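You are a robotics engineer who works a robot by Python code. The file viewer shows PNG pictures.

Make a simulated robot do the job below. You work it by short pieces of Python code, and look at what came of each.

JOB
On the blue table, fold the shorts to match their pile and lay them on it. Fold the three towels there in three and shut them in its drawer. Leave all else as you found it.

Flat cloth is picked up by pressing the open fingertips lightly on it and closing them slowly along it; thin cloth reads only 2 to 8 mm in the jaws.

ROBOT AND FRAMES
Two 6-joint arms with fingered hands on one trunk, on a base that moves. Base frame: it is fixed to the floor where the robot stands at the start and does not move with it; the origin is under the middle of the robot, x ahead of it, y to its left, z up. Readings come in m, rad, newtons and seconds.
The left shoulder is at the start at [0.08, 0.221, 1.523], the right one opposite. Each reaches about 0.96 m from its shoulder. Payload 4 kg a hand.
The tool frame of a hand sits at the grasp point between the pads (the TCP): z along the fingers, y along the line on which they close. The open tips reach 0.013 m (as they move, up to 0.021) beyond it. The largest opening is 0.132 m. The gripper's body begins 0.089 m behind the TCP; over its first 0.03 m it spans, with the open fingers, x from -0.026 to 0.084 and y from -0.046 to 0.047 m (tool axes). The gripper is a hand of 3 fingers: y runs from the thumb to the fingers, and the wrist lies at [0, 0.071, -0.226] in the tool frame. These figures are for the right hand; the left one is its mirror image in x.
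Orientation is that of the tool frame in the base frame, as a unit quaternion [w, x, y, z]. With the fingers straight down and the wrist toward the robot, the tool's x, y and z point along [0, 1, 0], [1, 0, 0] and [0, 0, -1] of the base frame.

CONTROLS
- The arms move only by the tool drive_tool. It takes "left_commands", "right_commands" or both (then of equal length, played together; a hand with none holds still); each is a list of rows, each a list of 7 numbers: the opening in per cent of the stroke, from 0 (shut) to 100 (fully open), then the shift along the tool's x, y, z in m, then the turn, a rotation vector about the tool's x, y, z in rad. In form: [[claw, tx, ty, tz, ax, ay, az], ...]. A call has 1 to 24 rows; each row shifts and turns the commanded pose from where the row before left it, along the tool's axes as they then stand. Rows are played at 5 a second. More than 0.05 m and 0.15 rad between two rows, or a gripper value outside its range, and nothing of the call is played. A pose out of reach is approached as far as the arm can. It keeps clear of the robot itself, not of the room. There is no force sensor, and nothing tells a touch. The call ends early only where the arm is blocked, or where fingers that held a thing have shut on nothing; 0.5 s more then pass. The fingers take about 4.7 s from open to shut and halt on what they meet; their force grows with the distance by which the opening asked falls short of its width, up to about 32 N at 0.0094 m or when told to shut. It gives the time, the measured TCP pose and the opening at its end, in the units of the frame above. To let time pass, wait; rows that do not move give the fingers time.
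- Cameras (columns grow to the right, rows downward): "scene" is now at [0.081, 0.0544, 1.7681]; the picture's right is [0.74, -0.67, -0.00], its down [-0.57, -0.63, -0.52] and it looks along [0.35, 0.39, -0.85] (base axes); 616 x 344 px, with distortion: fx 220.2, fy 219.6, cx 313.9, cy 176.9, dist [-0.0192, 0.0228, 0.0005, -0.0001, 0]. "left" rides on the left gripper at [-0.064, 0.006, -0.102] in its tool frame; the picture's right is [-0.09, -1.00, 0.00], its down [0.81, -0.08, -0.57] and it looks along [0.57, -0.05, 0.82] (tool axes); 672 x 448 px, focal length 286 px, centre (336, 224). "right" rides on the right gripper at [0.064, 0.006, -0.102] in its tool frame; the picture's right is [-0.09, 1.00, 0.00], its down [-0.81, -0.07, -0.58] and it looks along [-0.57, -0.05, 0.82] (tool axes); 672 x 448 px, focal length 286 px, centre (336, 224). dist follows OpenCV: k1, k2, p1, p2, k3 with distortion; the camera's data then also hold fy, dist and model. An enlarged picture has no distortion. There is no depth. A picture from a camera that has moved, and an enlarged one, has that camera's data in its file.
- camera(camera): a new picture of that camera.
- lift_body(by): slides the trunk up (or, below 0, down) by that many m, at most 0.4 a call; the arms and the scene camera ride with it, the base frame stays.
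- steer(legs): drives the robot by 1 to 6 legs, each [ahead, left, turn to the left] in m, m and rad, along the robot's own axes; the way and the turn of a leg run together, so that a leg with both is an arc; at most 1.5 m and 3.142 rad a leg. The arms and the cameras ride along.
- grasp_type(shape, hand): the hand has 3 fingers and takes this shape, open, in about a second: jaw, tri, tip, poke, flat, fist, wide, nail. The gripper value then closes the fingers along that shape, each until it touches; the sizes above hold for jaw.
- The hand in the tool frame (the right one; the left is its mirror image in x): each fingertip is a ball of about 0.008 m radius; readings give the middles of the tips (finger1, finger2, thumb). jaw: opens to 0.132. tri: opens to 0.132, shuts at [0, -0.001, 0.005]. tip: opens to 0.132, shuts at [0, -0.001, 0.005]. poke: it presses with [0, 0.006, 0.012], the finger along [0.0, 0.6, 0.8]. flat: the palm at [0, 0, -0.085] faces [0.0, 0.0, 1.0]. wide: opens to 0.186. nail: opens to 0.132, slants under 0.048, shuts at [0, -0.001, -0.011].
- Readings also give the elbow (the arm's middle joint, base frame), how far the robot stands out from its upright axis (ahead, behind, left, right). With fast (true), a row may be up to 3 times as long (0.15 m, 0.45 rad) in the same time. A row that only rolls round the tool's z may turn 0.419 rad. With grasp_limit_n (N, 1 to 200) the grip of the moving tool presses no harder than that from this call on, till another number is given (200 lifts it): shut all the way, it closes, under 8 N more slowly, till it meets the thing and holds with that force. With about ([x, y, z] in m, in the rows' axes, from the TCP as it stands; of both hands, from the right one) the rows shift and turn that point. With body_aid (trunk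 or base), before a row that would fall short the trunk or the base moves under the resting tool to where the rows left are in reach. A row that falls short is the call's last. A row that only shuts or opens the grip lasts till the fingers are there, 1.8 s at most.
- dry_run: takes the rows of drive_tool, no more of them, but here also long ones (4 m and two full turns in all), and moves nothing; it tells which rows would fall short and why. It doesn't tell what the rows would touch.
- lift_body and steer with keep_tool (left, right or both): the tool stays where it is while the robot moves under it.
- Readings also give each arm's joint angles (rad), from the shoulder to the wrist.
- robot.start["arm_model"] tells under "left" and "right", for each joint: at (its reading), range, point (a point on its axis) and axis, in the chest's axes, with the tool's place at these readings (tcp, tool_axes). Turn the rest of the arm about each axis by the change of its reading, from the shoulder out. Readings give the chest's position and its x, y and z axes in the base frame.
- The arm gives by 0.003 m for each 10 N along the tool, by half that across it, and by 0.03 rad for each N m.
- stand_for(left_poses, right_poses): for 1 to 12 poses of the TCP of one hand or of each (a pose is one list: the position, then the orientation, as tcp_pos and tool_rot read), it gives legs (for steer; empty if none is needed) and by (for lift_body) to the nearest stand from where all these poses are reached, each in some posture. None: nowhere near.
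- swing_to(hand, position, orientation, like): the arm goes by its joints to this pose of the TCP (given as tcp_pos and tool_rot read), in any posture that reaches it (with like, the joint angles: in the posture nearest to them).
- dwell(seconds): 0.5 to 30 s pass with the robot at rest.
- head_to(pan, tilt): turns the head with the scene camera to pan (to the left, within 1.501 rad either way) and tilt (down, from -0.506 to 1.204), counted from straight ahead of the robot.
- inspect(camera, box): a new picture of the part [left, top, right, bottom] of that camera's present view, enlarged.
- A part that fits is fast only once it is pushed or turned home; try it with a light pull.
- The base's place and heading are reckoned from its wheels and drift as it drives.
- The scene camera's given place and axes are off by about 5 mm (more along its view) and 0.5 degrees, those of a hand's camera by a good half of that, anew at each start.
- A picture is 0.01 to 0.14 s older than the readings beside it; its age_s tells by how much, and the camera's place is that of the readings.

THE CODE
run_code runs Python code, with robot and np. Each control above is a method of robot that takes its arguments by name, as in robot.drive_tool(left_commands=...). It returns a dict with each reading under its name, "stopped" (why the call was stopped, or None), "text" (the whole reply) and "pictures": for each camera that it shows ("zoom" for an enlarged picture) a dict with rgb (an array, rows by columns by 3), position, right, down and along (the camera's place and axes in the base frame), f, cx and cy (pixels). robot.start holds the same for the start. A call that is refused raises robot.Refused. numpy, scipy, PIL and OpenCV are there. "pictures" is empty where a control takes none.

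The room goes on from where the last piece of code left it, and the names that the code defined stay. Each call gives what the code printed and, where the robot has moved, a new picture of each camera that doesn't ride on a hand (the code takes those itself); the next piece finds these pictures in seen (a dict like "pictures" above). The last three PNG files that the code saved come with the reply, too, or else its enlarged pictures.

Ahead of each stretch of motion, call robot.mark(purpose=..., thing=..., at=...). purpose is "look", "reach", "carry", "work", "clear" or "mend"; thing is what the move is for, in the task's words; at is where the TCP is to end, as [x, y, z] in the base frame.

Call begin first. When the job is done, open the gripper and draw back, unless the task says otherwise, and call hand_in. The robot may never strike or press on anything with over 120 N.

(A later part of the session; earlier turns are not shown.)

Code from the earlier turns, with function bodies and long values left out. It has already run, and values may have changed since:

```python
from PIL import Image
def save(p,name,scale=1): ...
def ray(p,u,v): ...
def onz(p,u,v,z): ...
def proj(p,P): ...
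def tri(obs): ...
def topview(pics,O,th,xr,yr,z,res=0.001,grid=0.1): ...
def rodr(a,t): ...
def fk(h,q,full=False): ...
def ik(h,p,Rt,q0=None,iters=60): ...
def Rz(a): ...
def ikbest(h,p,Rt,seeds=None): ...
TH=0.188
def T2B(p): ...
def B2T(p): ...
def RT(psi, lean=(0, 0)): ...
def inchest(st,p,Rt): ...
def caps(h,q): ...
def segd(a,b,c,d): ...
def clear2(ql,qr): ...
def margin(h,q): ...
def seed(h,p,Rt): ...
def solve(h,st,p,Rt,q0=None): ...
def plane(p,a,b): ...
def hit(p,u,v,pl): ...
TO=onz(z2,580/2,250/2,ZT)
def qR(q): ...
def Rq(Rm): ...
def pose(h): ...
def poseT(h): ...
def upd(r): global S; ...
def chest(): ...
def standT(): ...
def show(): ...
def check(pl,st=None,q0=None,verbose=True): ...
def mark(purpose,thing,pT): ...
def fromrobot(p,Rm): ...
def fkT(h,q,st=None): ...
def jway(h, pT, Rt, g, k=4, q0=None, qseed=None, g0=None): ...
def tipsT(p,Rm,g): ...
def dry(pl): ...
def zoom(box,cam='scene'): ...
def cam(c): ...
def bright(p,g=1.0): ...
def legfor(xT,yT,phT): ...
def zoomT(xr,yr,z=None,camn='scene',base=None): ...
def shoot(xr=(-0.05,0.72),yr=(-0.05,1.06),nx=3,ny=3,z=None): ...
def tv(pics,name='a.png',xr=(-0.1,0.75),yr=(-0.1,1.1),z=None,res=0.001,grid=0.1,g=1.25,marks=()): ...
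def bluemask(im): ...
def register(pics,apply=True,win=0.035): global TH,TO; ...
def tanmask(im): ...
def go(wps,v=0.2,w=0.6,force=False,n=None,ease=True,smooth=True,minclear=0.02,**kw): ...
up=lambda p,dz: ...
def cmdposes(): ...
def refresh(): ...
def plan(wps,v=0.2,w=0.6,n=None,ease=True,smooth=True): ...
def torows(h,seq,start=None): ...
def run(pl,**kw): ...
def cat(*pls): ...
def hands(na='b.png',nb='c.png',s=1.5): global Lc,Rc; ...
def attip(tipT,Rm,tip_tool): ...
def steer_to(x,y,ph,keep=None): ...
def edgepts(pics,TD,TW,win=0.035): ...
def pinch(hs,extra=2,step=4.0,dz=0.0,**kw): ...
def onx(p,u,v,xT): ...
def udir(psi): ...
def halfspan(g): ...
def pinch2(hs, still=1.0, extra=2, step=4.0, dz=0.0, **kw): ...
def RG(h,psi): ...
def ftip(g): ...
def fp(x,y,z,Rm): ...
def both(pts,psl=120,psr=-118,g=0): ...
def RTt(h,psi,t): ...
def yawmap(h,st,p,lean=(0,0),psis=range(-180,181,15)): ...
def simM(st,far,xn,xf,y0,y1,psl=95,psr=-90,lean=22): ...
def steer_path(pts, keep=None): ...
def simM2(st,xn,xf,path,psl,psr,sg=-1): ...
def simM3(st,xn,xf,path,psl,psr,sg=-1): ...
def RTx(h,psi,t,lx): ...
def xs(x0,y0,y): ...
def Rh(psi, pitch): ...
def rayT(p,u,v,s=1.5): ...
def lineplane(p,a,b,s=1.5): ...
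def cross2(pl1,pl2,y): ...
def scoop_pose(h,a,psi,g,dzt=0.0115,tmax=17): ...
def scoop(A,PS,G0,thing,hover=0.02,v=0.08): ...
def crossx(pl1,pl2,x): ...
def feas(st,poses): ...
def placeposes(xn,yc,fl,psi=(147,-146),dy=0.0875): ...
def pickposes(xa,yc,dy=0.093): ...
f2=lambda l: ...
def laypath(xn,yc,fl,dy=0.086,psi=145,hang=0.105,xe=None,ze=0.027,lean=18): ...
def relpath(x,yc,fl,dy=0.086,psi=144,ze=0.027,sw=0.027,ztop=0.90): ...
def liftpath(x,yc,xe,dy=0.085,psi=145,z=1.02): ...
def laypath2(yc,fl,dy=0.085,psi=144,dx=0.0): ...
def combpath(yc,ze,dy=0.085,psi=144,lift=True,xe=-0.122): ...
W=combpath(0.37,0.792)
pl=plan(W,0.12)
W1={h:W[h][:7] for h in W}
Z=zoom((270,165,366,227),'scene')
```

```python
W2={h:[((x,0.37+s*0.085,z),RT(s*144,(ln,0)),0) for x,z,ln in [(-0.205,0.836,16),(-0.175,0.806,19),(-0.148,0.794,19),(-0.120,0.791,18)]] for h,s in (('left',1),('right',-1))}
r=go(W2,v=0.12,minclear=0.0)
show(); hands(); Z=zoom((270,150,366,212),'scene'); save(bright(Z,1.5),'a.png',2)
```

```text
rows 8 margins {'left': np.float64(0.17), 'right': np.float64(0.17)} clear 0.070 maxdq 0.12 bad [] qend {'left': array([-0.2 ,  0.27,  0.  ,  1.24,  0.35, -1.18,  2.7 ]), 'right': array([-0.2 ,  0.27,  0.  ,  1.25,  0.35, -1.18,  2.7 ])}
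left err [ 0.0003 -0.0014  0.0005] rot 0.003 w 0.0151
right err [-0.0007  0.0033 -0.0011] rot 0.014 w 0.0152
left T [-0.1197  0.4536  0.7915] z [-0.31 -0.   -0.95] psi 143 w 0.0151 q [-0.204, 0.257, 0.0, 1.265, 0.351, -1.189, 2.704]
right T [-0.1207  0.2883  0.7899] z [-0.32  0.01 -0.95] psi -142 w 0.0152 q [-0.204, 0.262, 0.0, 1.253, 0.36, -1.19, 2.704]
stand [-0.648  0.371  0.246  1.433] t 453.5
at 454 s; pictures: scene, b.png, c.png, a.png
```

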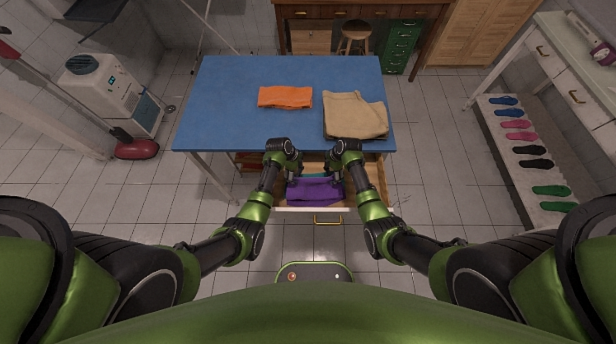

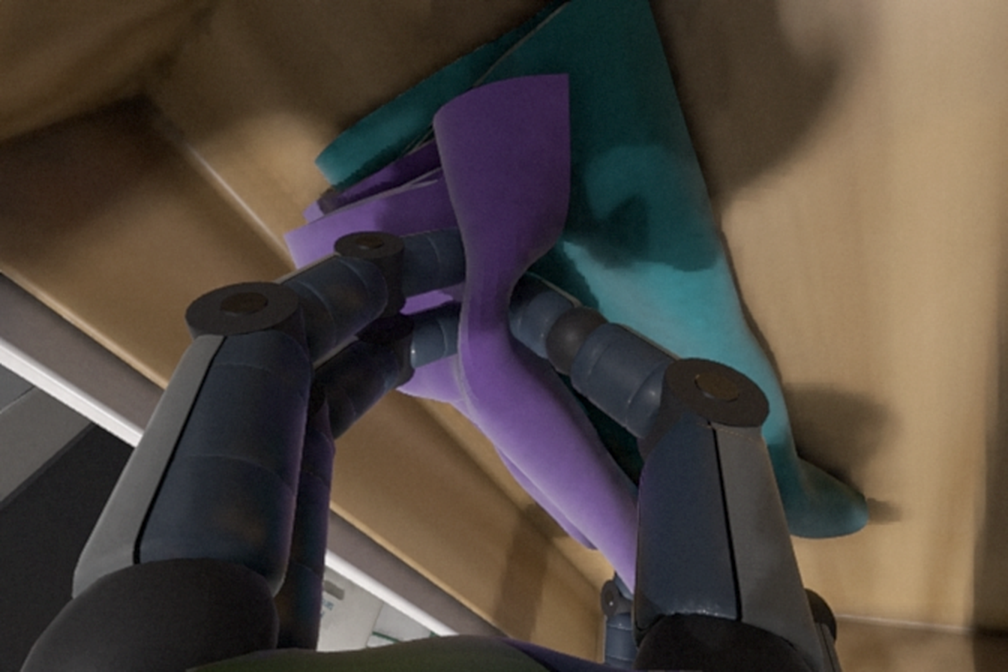

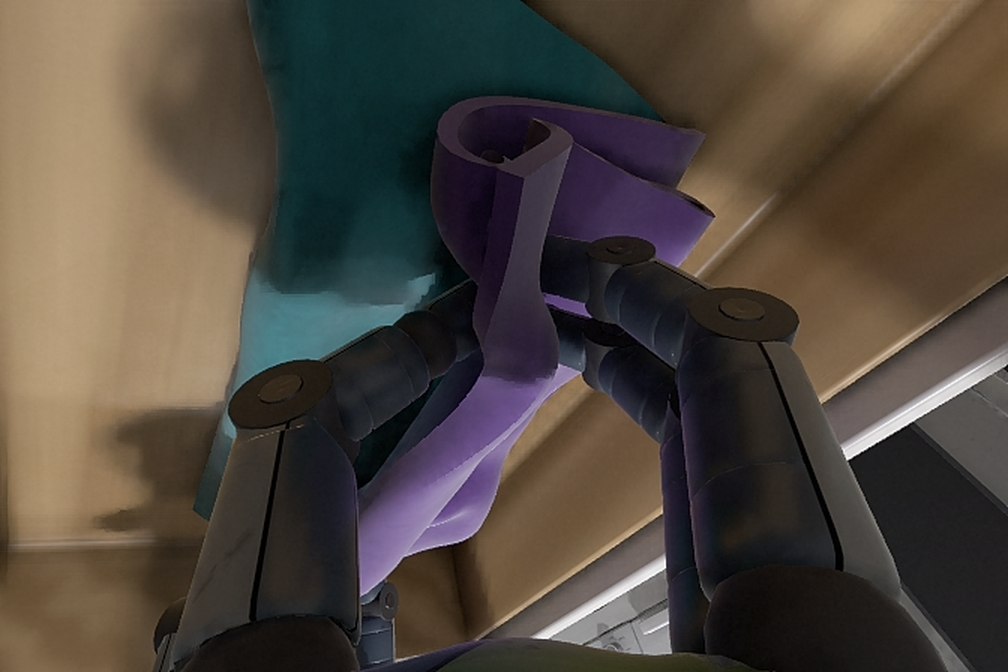

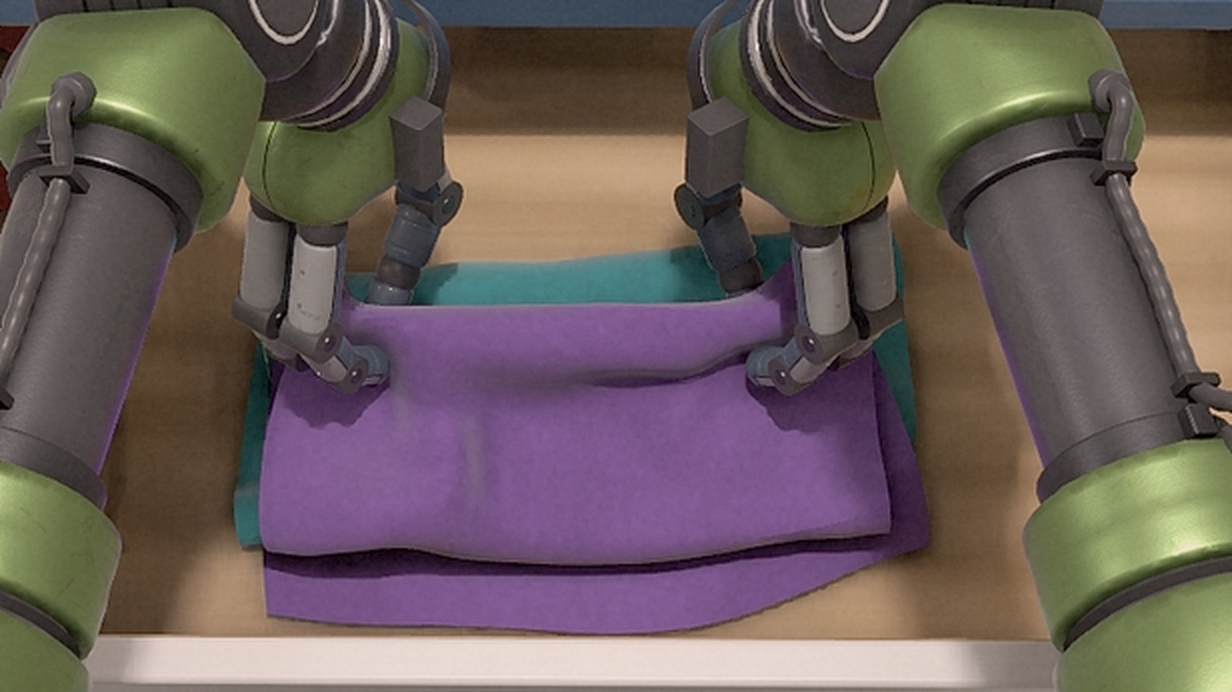

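```python
W=relpath(-0.120,0.37,0.764,dy=0.085,sw=0.025,ztop=0.91)
mark('clear','purple towel',W['right'][-1][0])
r=go(W,v=0.12,minclear=0.0)
show(); hands(); Z=zoom((270,150,366,212),'scene'); save(bright(Z,1.5),'a.png',2)
```

```text
rows 14 margins {'left': np.float64(0.29), 'right': np.float64(0.29)} clear 0.069 maxdq 0.08 bad [] qend {'left': array([-0.2 ,  0.13,  0.  ,  1.75,  0.29, -1.24,  2.71]), 'right': array([-0.2 ,  0.12,  0.  ,  1.76,  0.28, -1.25,  2.71])}
left err [-0.0004  0.0007  0.0009] rot 0.007 w 0.0624
right err [ 0.0008 -0.0011  0.0001] rot 0.014 w 0.063
left T [-0.1004  0.4657  0.9109] z [ 0. -0. -1.] psi 144 w 0.0624 q [-0.201, 0.113, 0.0, 1.782, 0.288, -1.248, 2.714]
right T [-0.0992  0.2739  0.9101] z [-0.01  0.01 -1.  ] psi -144 w 0.063 q [-0.194, 0.12, 0.0, 1.772, 0.298, -1.257, 2.709]
stand [-0.648  0.371  0.246  1.433] t 457.2
at 457 s; pictures: scene, b.png, c.png, a.png
```

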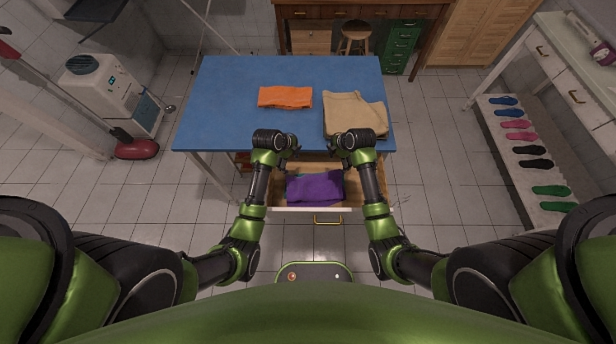

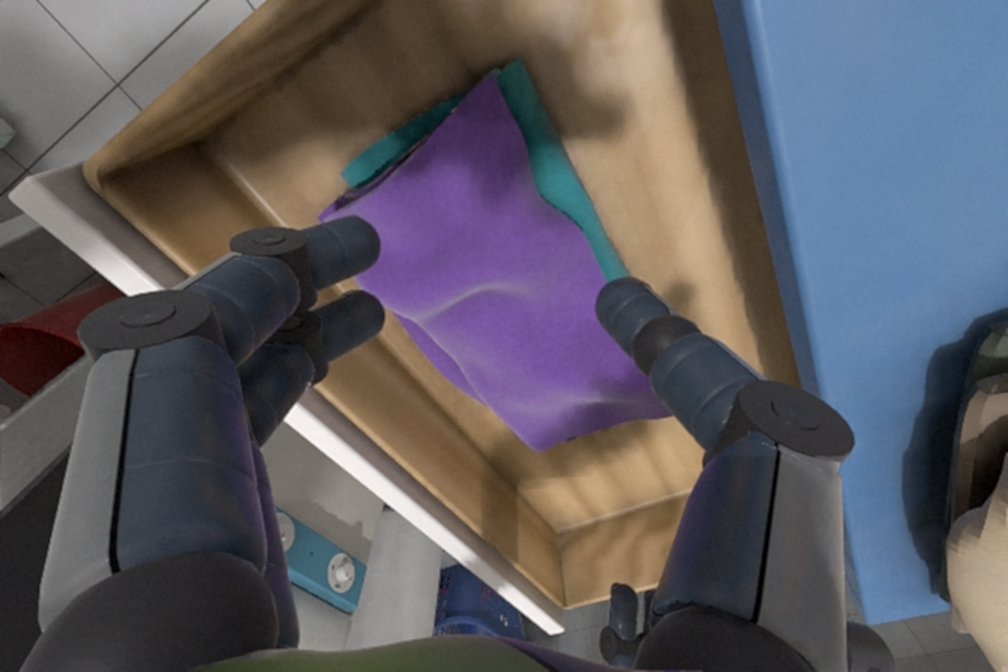

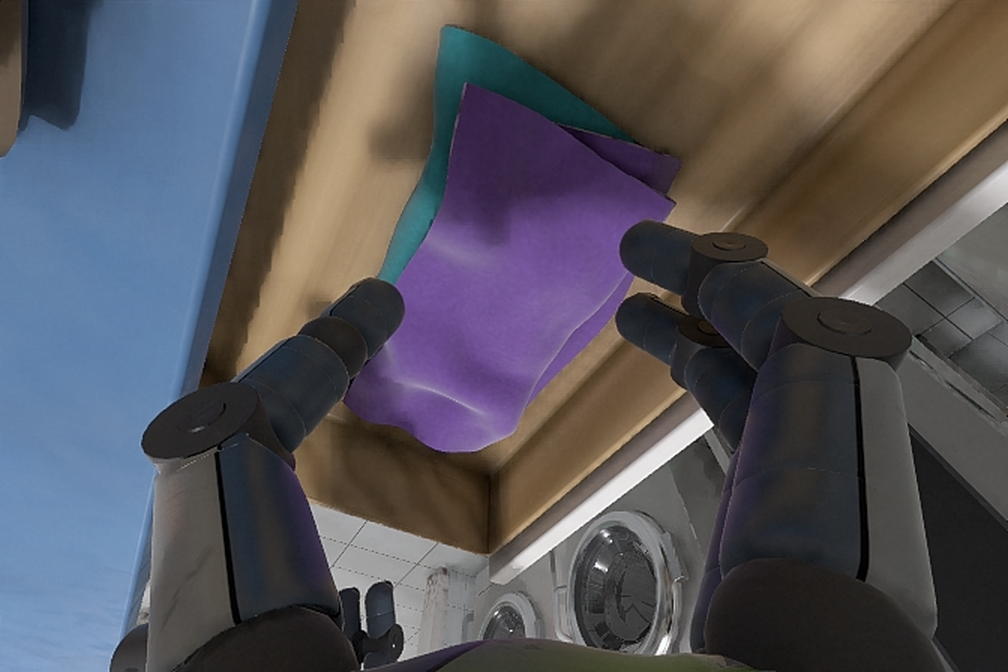

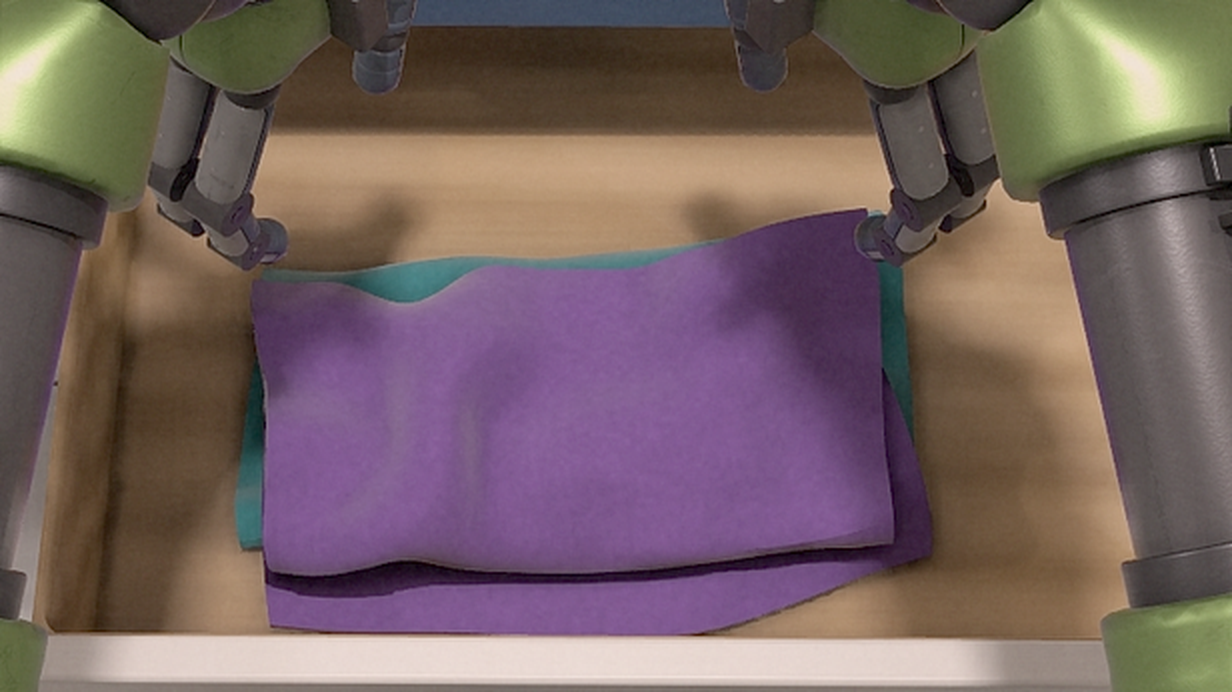

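```python
def triT(a):
    X,res=tri(a); return B2T(X).round(4),np.round(res,4)
print('far-right top',triT([(Rc,466/1.5,84/1.5),(Z,866/2,209/2)]))
print('near-right top',triT([(Rc,676/1.5,203/1.5),(Z,894/2,541/2),(Lc,541/1.5,451/1.5)]))
print('near-right bot',triT([(Rc,682/1.5,159/1.5),(Z,932/2,556/2)]))
print('far-left top',triT([(Lc,495/1.5,70/1.5),(Z,252/2,283/2),(Rc,344/1.5,400/1.5)]))
print('near-left top',triT([(Lc,320/1.5,217/1.5),(Z,268/2,571/2)]))
print('teal far-left',triT([(Lc,521/1.5,59/1.5),(Z,258/2,268/2)]))
print('teal far-right',triT([(Rc,443/1.5,27/1.5),(Z,880/2,211/2)]))
ZL=zoom((195,25,395,165),'left'); save(bright(ZL,1.7),'b.png',2)
ZR=zoom((280,10,480,150),'right'); save(bright(ZR,1.7),'c.png',2)
im=topview([bright(Z,1.4)],TO,TH,(-0.3,0.02),(0.15,0.6),0.765,0.0005,0.05); Image.fromarray(im).save('a.png')
```

```text
far-right top (array([-0.0595,  0.246 ,  0.7868]), array([0.0022, 0.0022]))
near-right top (array([-0.1939,  0.2388,  0.7581]), array([0.0025, 0.0018, 0.0015]))
near-right bot (array([-0.1913,  0.2197,  0.7344]), array([0.0026, 0.0026]))
far-left top (array([-0.0776,  0.5063,  0.7499]), array([0.0025, 0.003 , 0.003 ]))
near-left top (array([-0.2075,  0.4938,  0.7563]), array([0.0042, 0.0042]))
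teal far-left (array([-0.0628,  0.5049,  0.7406]), array([0.0007, 0.0007]))
teal far-right (array([-0.0374,  0.2346,  0.7455]), array([0.0019, 0.0019]))
at 457 s; pictures: b.png, c.png, a.png
```

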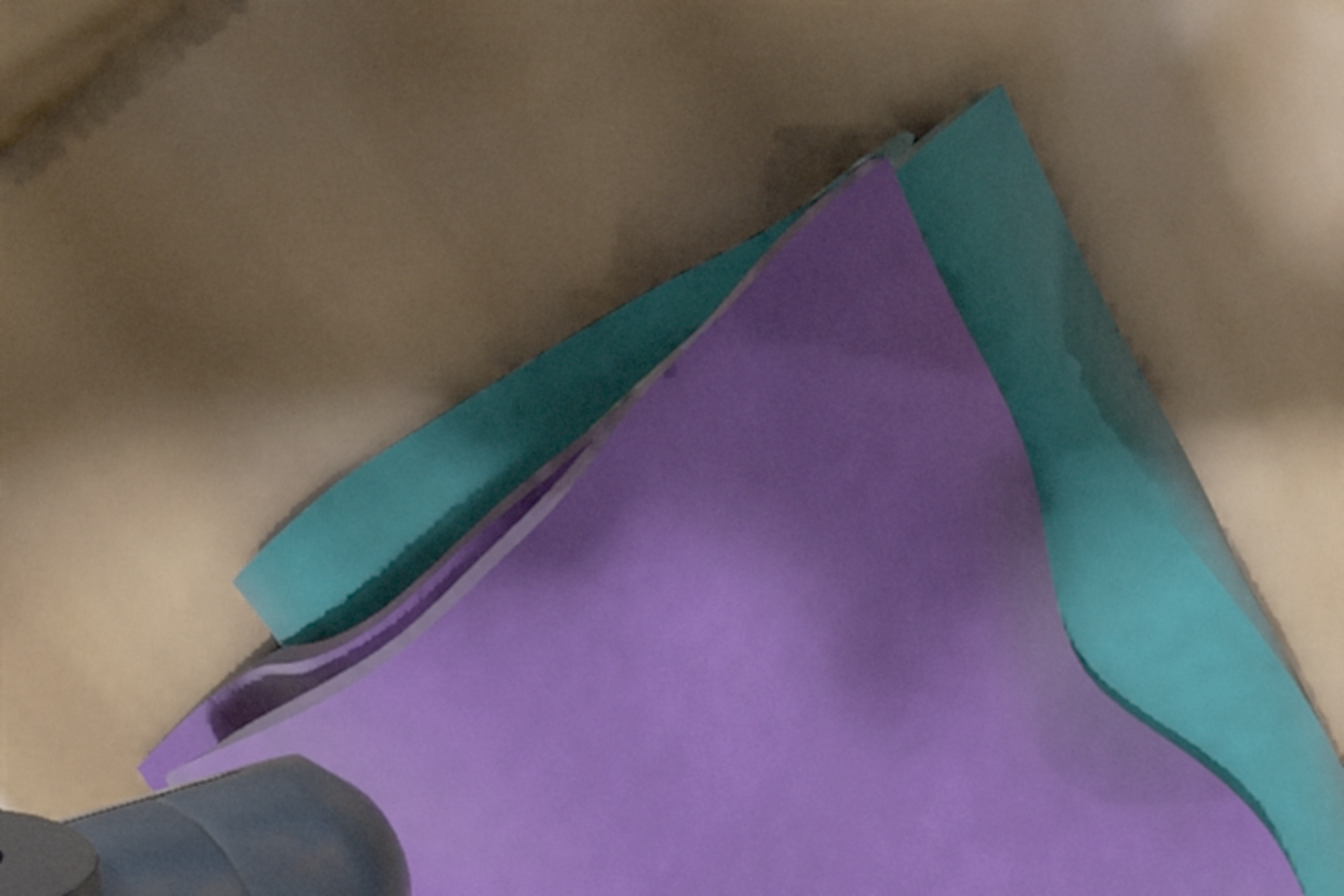

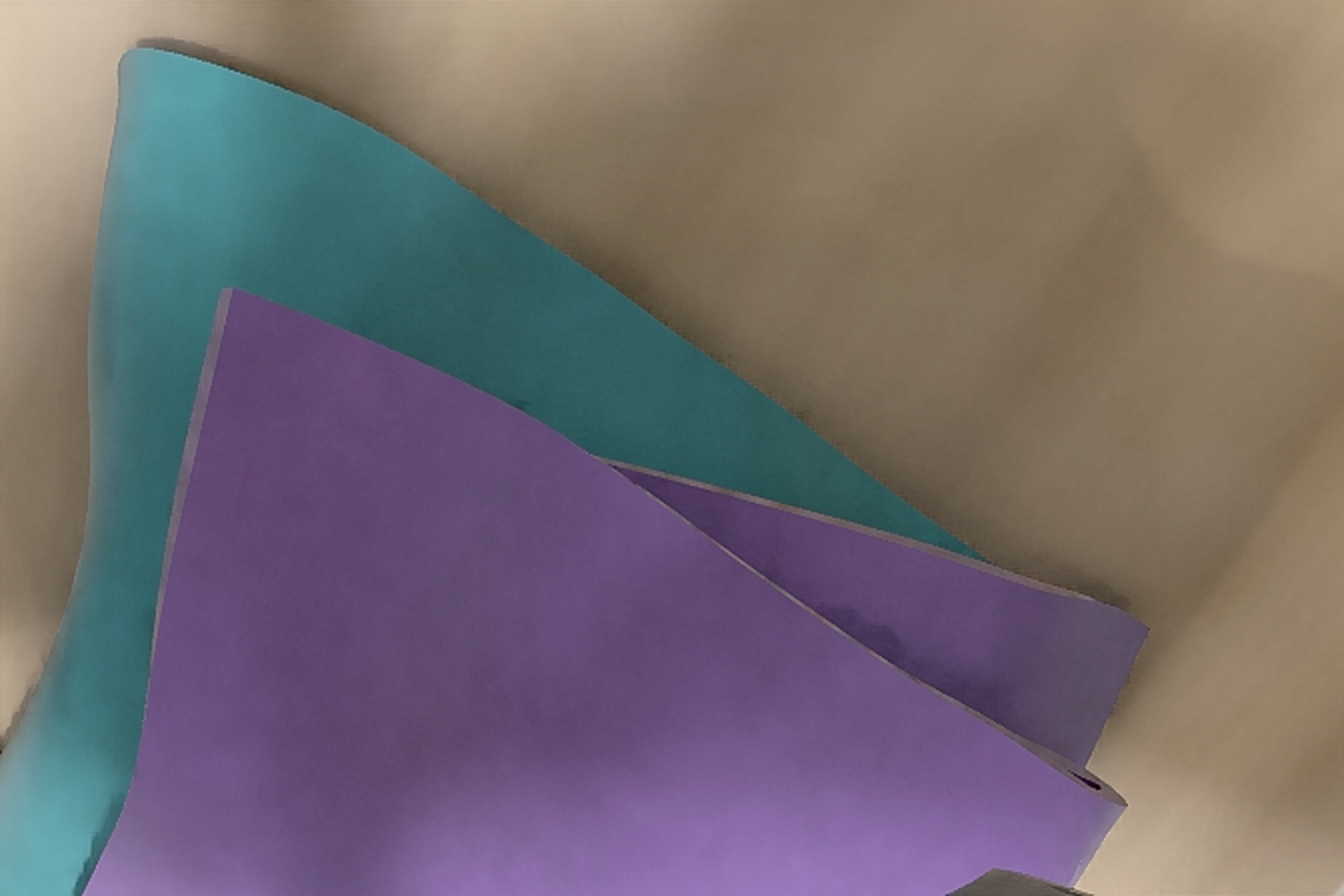

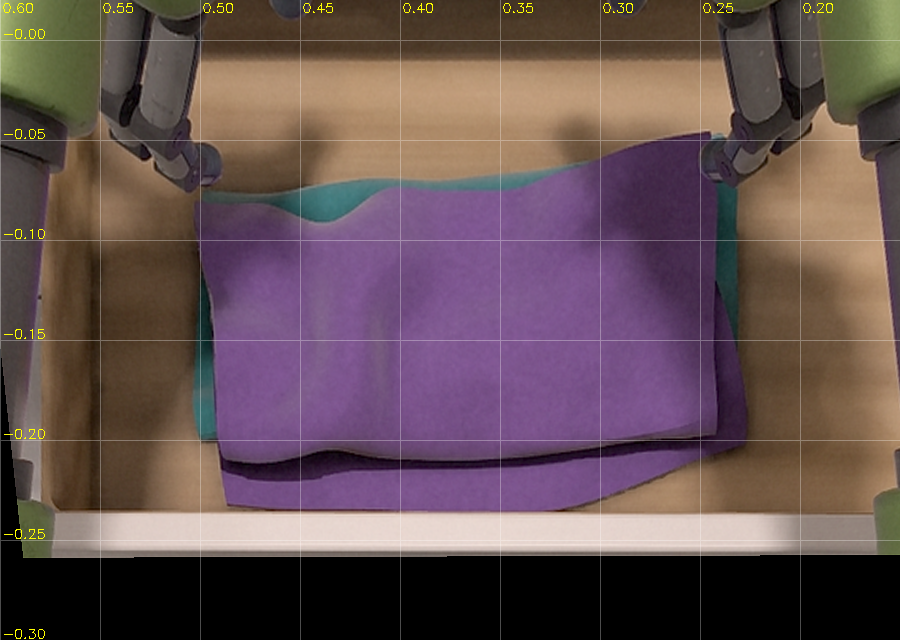

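```python
y0=standT()[1]
mark('reach','orange towel',(0.355,0.44,0.885))
r=go({'left':[((-0.07,y0+0.096,0.958),RT(146),54),((0.03,y0+0.096,0.975),RT(147),58)],'right':[((-0.07,y0-0.096,0.958),RT(-146),54),((0.03,y0-0.096,0.975),RT(-147),58)]},v=0.18,minclear=0.0)
ZL=zoom((170,95,400,305),'left'); save(bright(ZL,1.7),'d.png',1.5)
ZR=zoom((300,65,500,275),'right'); save(bright(ZR,1.7),'e.png',1.5)
steer_path([(-0.355,0.517,0)])
PP=shoot((-0.02,0.7),(-0.05,1.06),2,3); register(PP); show()
Lc=cam('left');Rc=cam('right')
im=topview([bright(Lc,1.3)],TO,TH,(0.2,0.45),(0.35,0.7),0.873,0.0005,0.05)
im2=topview([bright(Rc,1.3)],TO,TH,(0.2,0.45),(0.35,0.7),0.873,0.0005,0.05)
Image.fromarray(np.hstack([im,im2])).save('a.png')
Image.fromarray(np.hstack([bright(Lc,1.2)['rgb'],bright(Rc,1.2)['rgb']])).save('b.png')
Image.fromarray(np.hstack([bright(ZL,1.6)['rgb'],bright(ZR,1.6)['rgb']])).save('c.png')
```

```text
rows 7 margins {'left': np.float64(0.24), 'right': np.float64(0.23)} clear 0.091 maxdq 0.11 bad [] qend {'left': array([-0.16,  0.5 ,  0.  ,  1.41,  0.28, -1.27,  2.73]), 'right': array([-0.16,  0.5 ,  0.  ,  1.41,  0.27, -1.27,  2.73])}
left err [-0.0004  0.0007  0.0008] rot 0.005 w 0.0764
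right err [-0.0001  0.0001 -0.0004] rot 0.015 w 0.0769
stand [-0.357  0.515 -0.326  1.432] stopped None
register [ 0.005   0.0027 -0.0019] {'L': (61, -0.0007), 'R': (43, 0.0013), 'F': (46, 0.0001)} mad 0.0007
left T [0.3211 0.6095 0.9751] z [ 0. -0. -1.] psi 147 w 0.0764 q [-0.155, 0.485, 0.0, 1.443, 0.281, -1.281, 2.728]
right T [0.321  0.4165 0.9739] z [-0.    0.01 -1.  ] psi -147 w 0.0769 q [-0.155, 0.489, 0.0, 1.436, 0.291, -1.281, 2.724]
stand [-0.363  0.512 -0.218  1.432] t 462.1
at 462 s; pictures: scene, a.png, b.png, c.png
```

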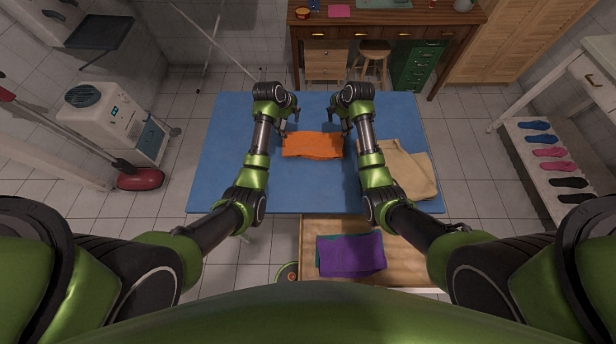

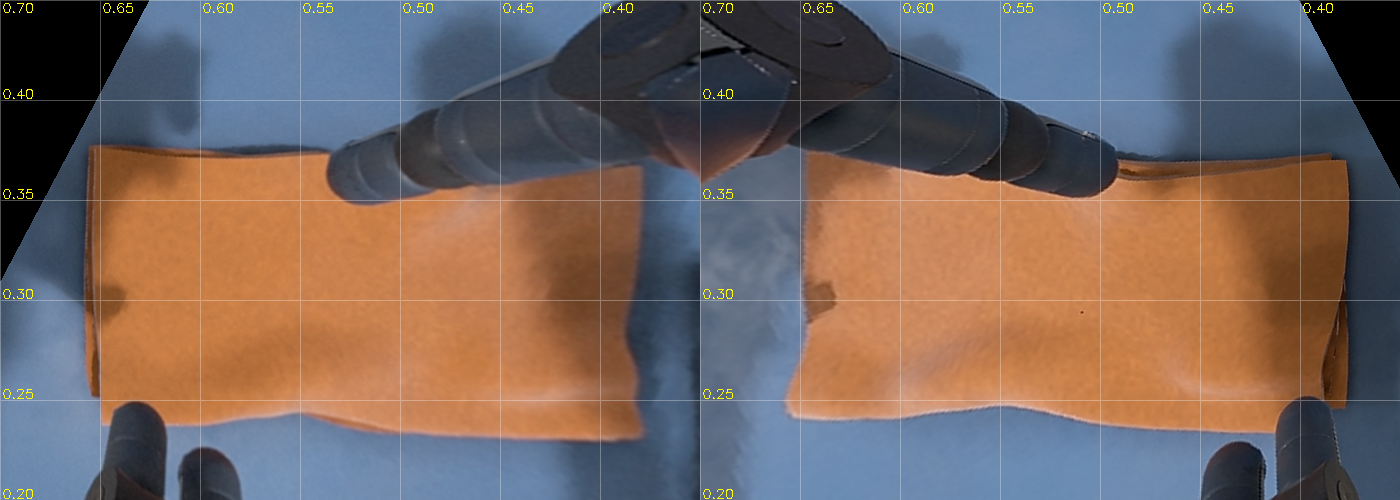

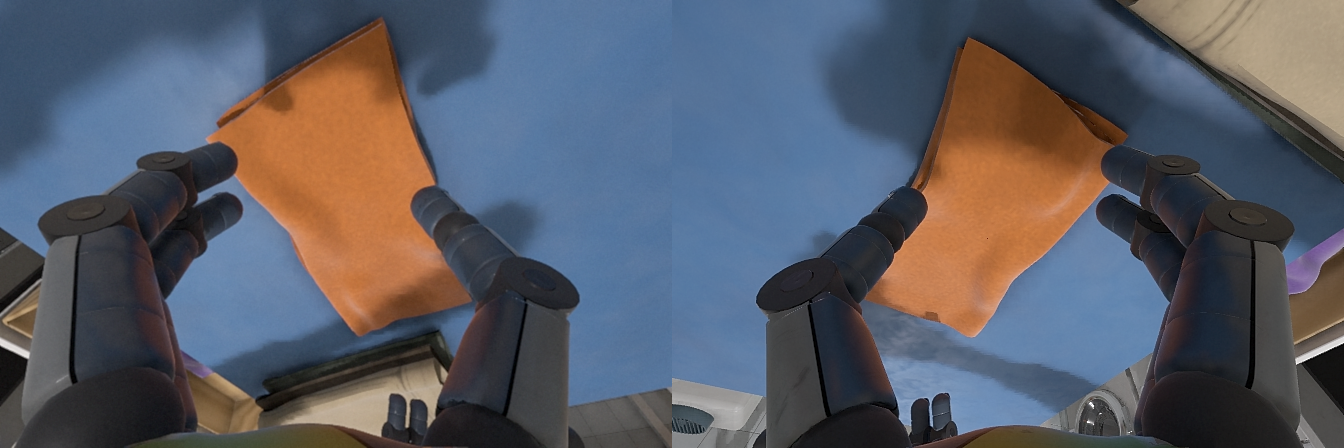

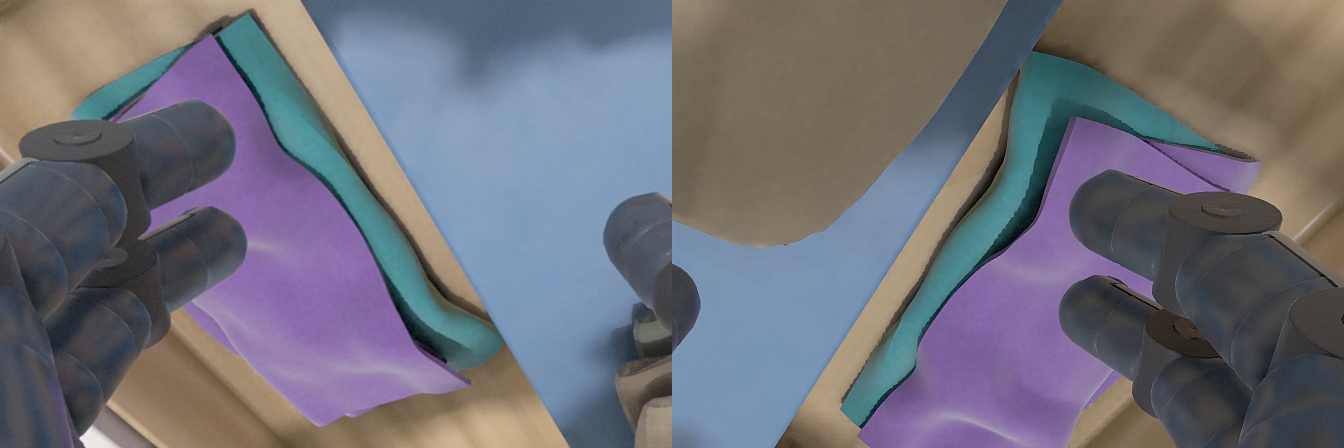

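View /tmp/d.png

```text
The path /tmp/d.png does not exist. Please provide a valid path.
```

```python
save(bright(ZL,1.7),'b.png',2); save(bright(ZR,1.7),'c.png',2)
Z=zoom((305,222,400,285),'scene'); save(bright(Z,1.5),'a.png',2)
```

```text
at 462 s; pictures: b.png, c.png, a.png
```

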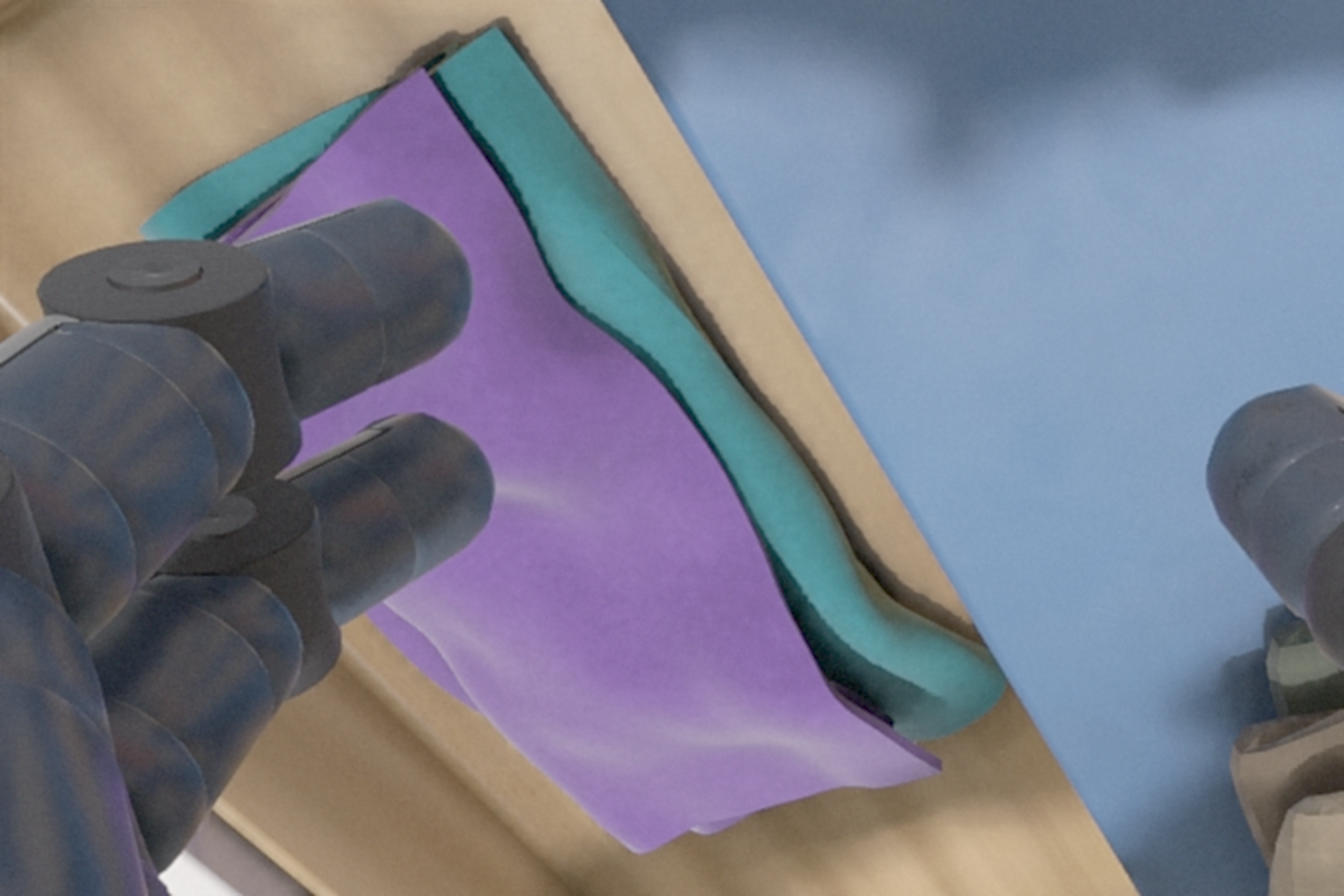

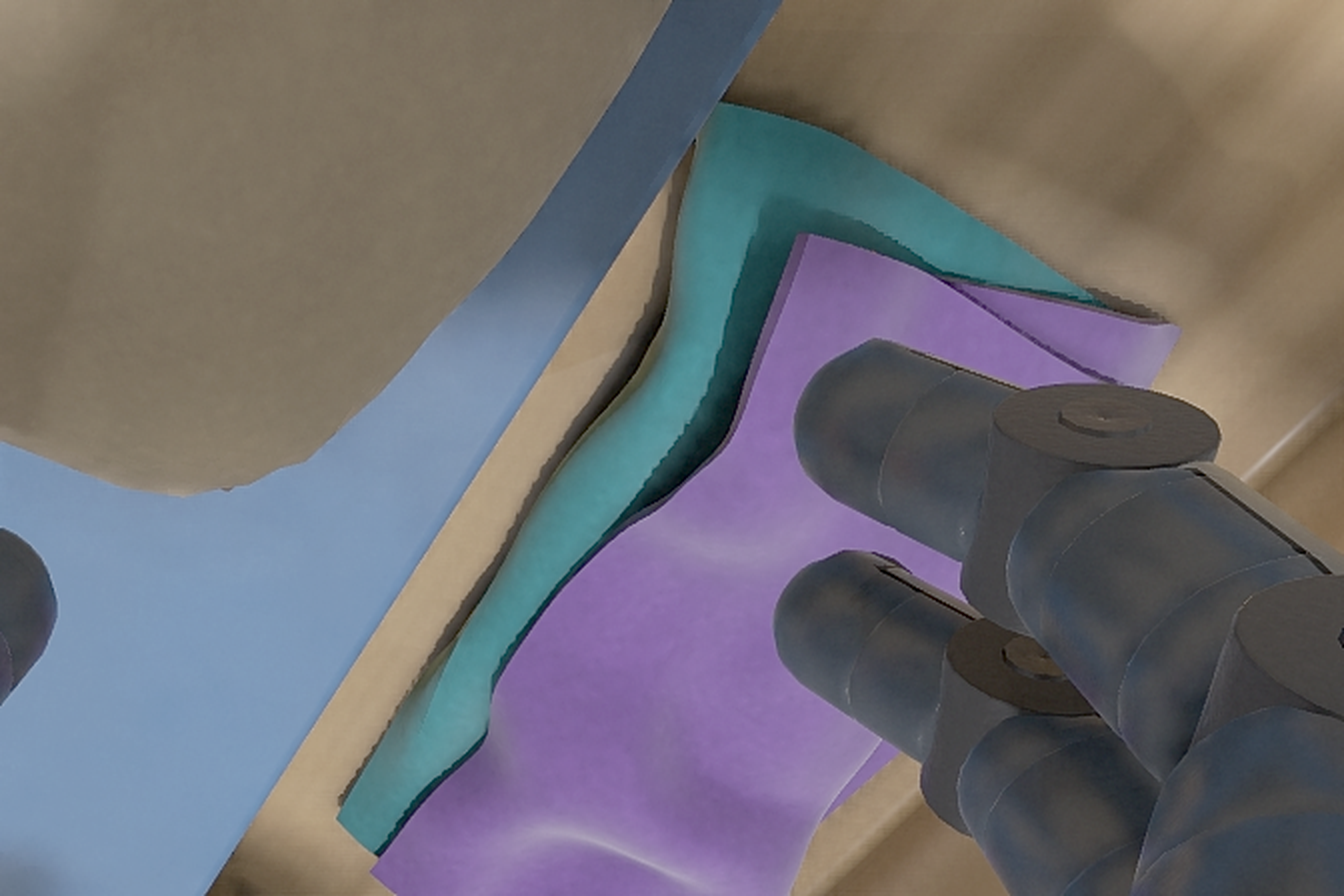

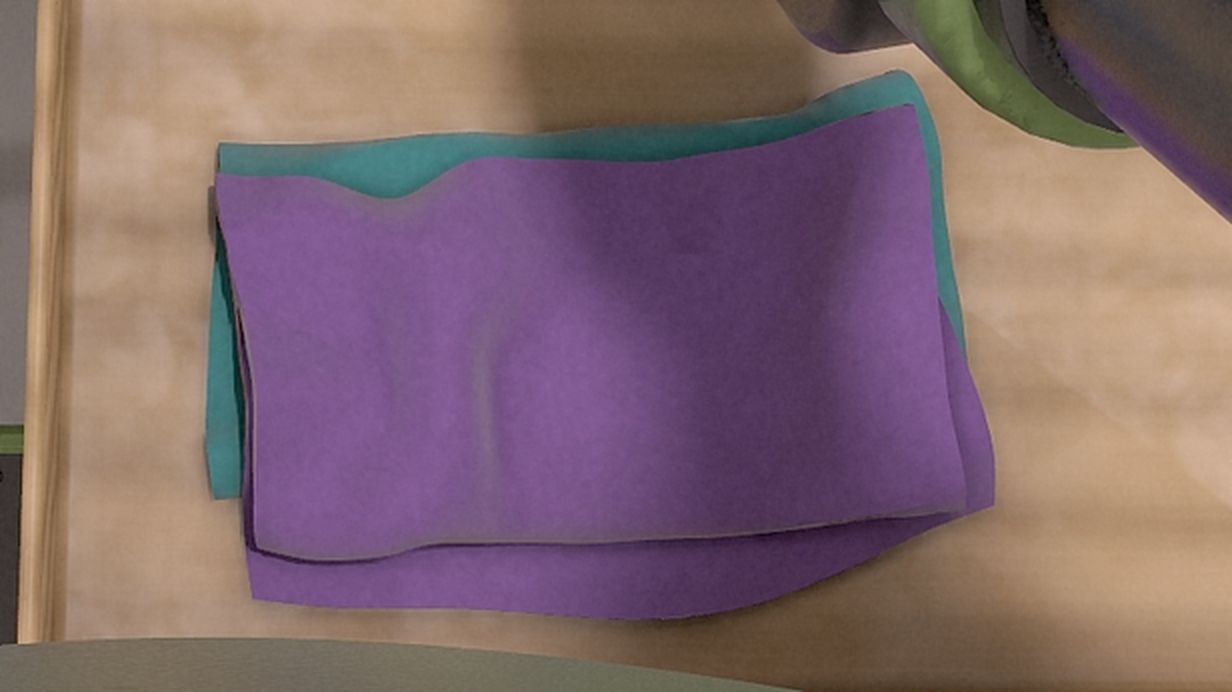

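```python
A={'left':(0.323,0.619,0.8768),'right':(0.318,0.412,0.8768)}
st=standT(); print(f2(feas(st,{h:[scoop_pose(h,A[h],ps,g)[:2] for g in (55,30,10,0)] for h,ps in (('left',147),('right',-147))})))
r=scoop(A,{'left':147,'right':-147},{'left':54,'right':54},'orange towel',v=0.1)
show(); hands(); Z=zoom((262,110,372,180),'scene'); save(bright(Z,1.3),'a.png',2)
```

```text
[0.18, 0.25]
rows 8 margins {'left': np.float64(0.29), 'right': np.float64(0.27)} clear 0.044 maxdq 0.13 bad [] qend {'left': array([-0.18,  0.79,  0.  ,  0.64,  0.25, -0.93,  2.65]), 'right': array([-0.21,  0.76,  0.  ,  0.69,  0.24, -0.94,  2.68])}
left err [ 0.0021 -0.0002  0.0047] rot 0.017 w 0.0694
right err [0.0004 0.002  0.0035] rot 0.022 w 0.0706
rows 15 margins {'left': np.float64(0.12), 'right': np.float64(0.2)} clear 0.046 maxdq 0.12 bad [] qend {'left': array([-0.19,  0.84,  0.  ,  0.54,  0.16, -1.04,  2.7 ]), 'right': array([-0.21,  0.81,  0.  ,  0.61,  0.16, -1.06,  2.72])}
left err [ 0.0005 -0.0039  0.0012] rot 0.011 w 0.0181
right err [0.0028 0.0037 0.0019] rot 0.022 w 0.0206
left T [0.3354 0.6074 0.8786] z [-0.26  0.16 -0.95] psi 147 w 0.0181 q [-0.202, 0.77, 0.0, 0.698, 0.157, -1.107, 2.724]
right T [0.3327 0.4234 0.8795] z [-0.25 -0.15 -0.96] psi -146 w 0.0206 q [-0.208, 0.749, 0.0, 0.742, 0.176, -1.117, 2.712]
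stand [-0.363  0.512 -0.218  1.433] t 467.7
at 468 s; pictures: scene, b.png, c.png, a.png
```

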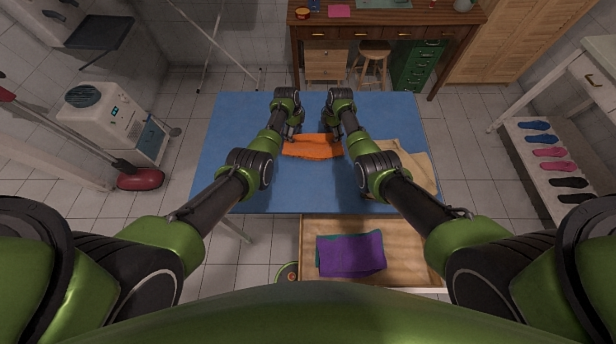

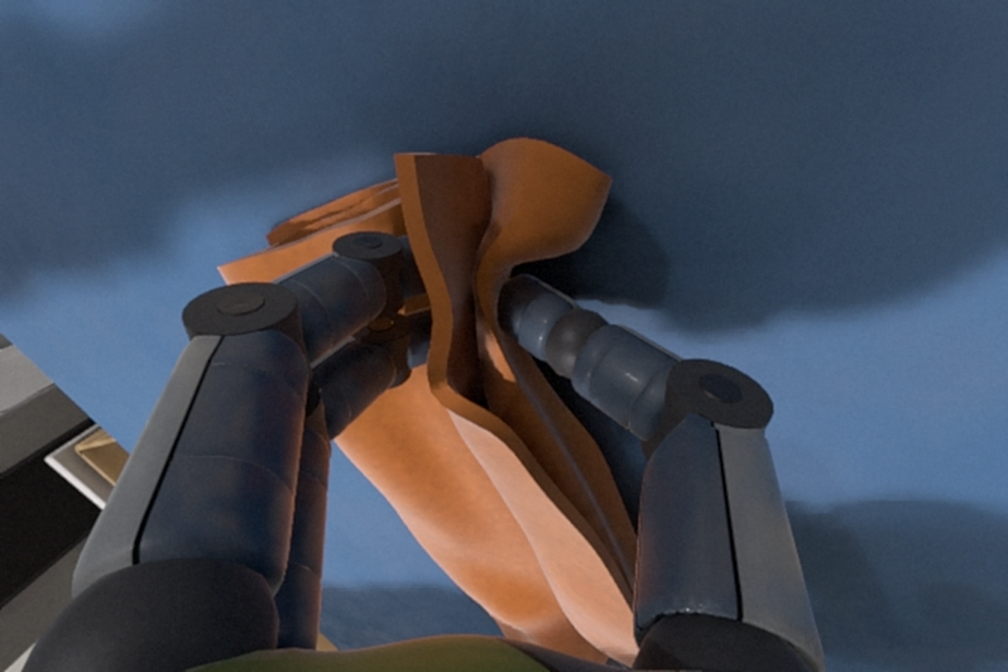

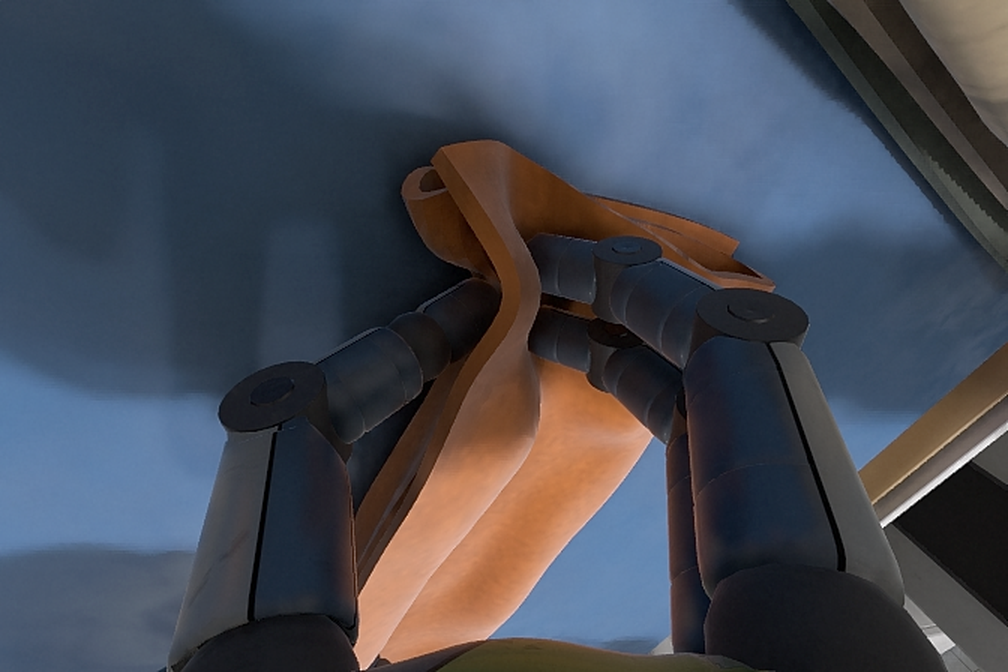

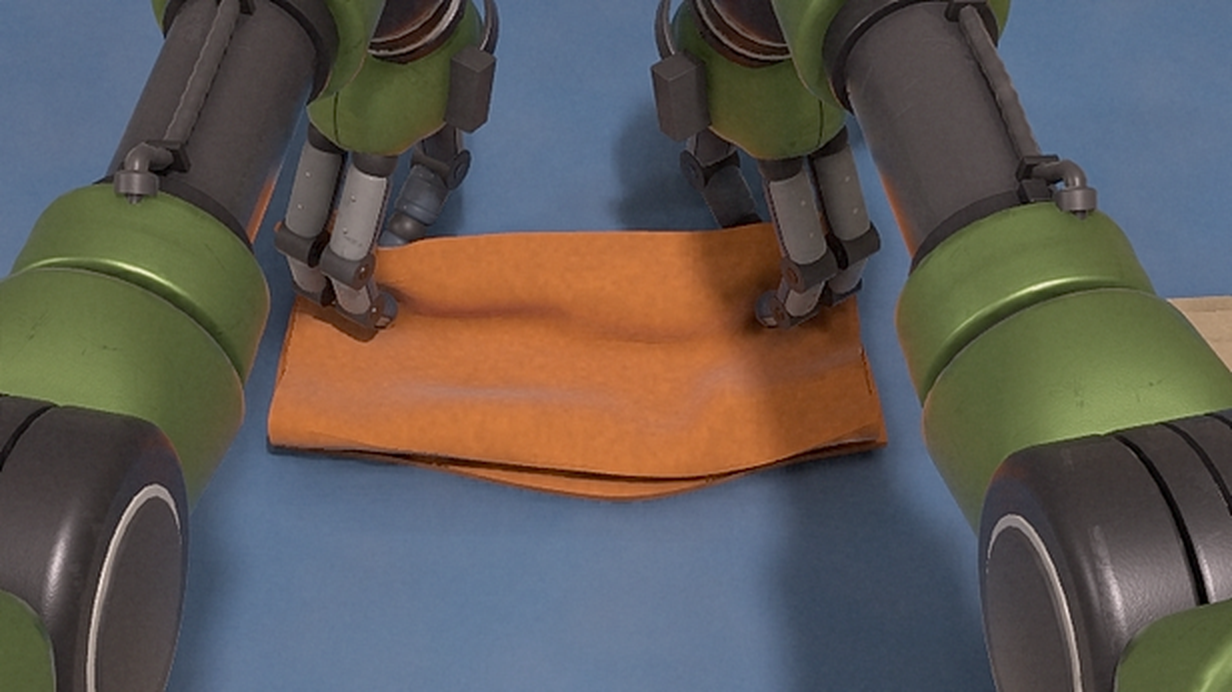

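```python
refresh()
W={}
for h,s in (('left',1),('right',-1)):
    y=0.5145+s*0.0935
    W[h]=[((0.322,y,0.915),RT(s*146,(10,0)),0),((0.28,y,0.968),RT(s*145,(5,0)),0),((0.20,y,1.005),RT(s*145,(3,0)),0),((0.075,y,1.01),RT(s*144,(3,0)),0)]
mark('carry','orange towel',(-0.135,0.277,0.81))
r=go(W,v=0.14,minclear=0.0)
show(); hands(); Z=zoom((262,140,372,210),'scene'); save(bright(Z,1.3),'a.png',2)
```

```text
rows 14 margins {'left': np.float64(0.13), 'right': np.float64(0.11)} clear 0.065 maxdq 0.22 bad [] qend {'left': array([-0.25, -0.02,  0.  ,  2.25,  0.25, -1.62,  2.87]), 'right': array([-0.28, -0.01,  0.  ,  2.24,  0.23, -1.61,  2.89])}
left err [ 0.0011 -0.0036 -0.0007] rot 0.008 w 0.0161
right err [ 0.0005 -0.0021  0.0009] rot 0.023 w 0.0161
left T [0.0761 0.6044 1.0093] z [-0.05 -0.01 -1.  ] psi 144 w 0.0161 q [-0.272, -0.031, 0.0, 2.267, 0.239, -1.611, 2.889]
right T [0.0755 0.4189 1.0109] z [-0.06  0.01 -1.  ] psi -143 w 0.0161 q [-0.26, -0.026, 0.0, 2.267, 0.267, -1.625, 2.871]
stand [-0.363  0.512 -0.218  1.433] t 471.1
at 472 s; pictures: scene, b.png, c.png, a.png
```

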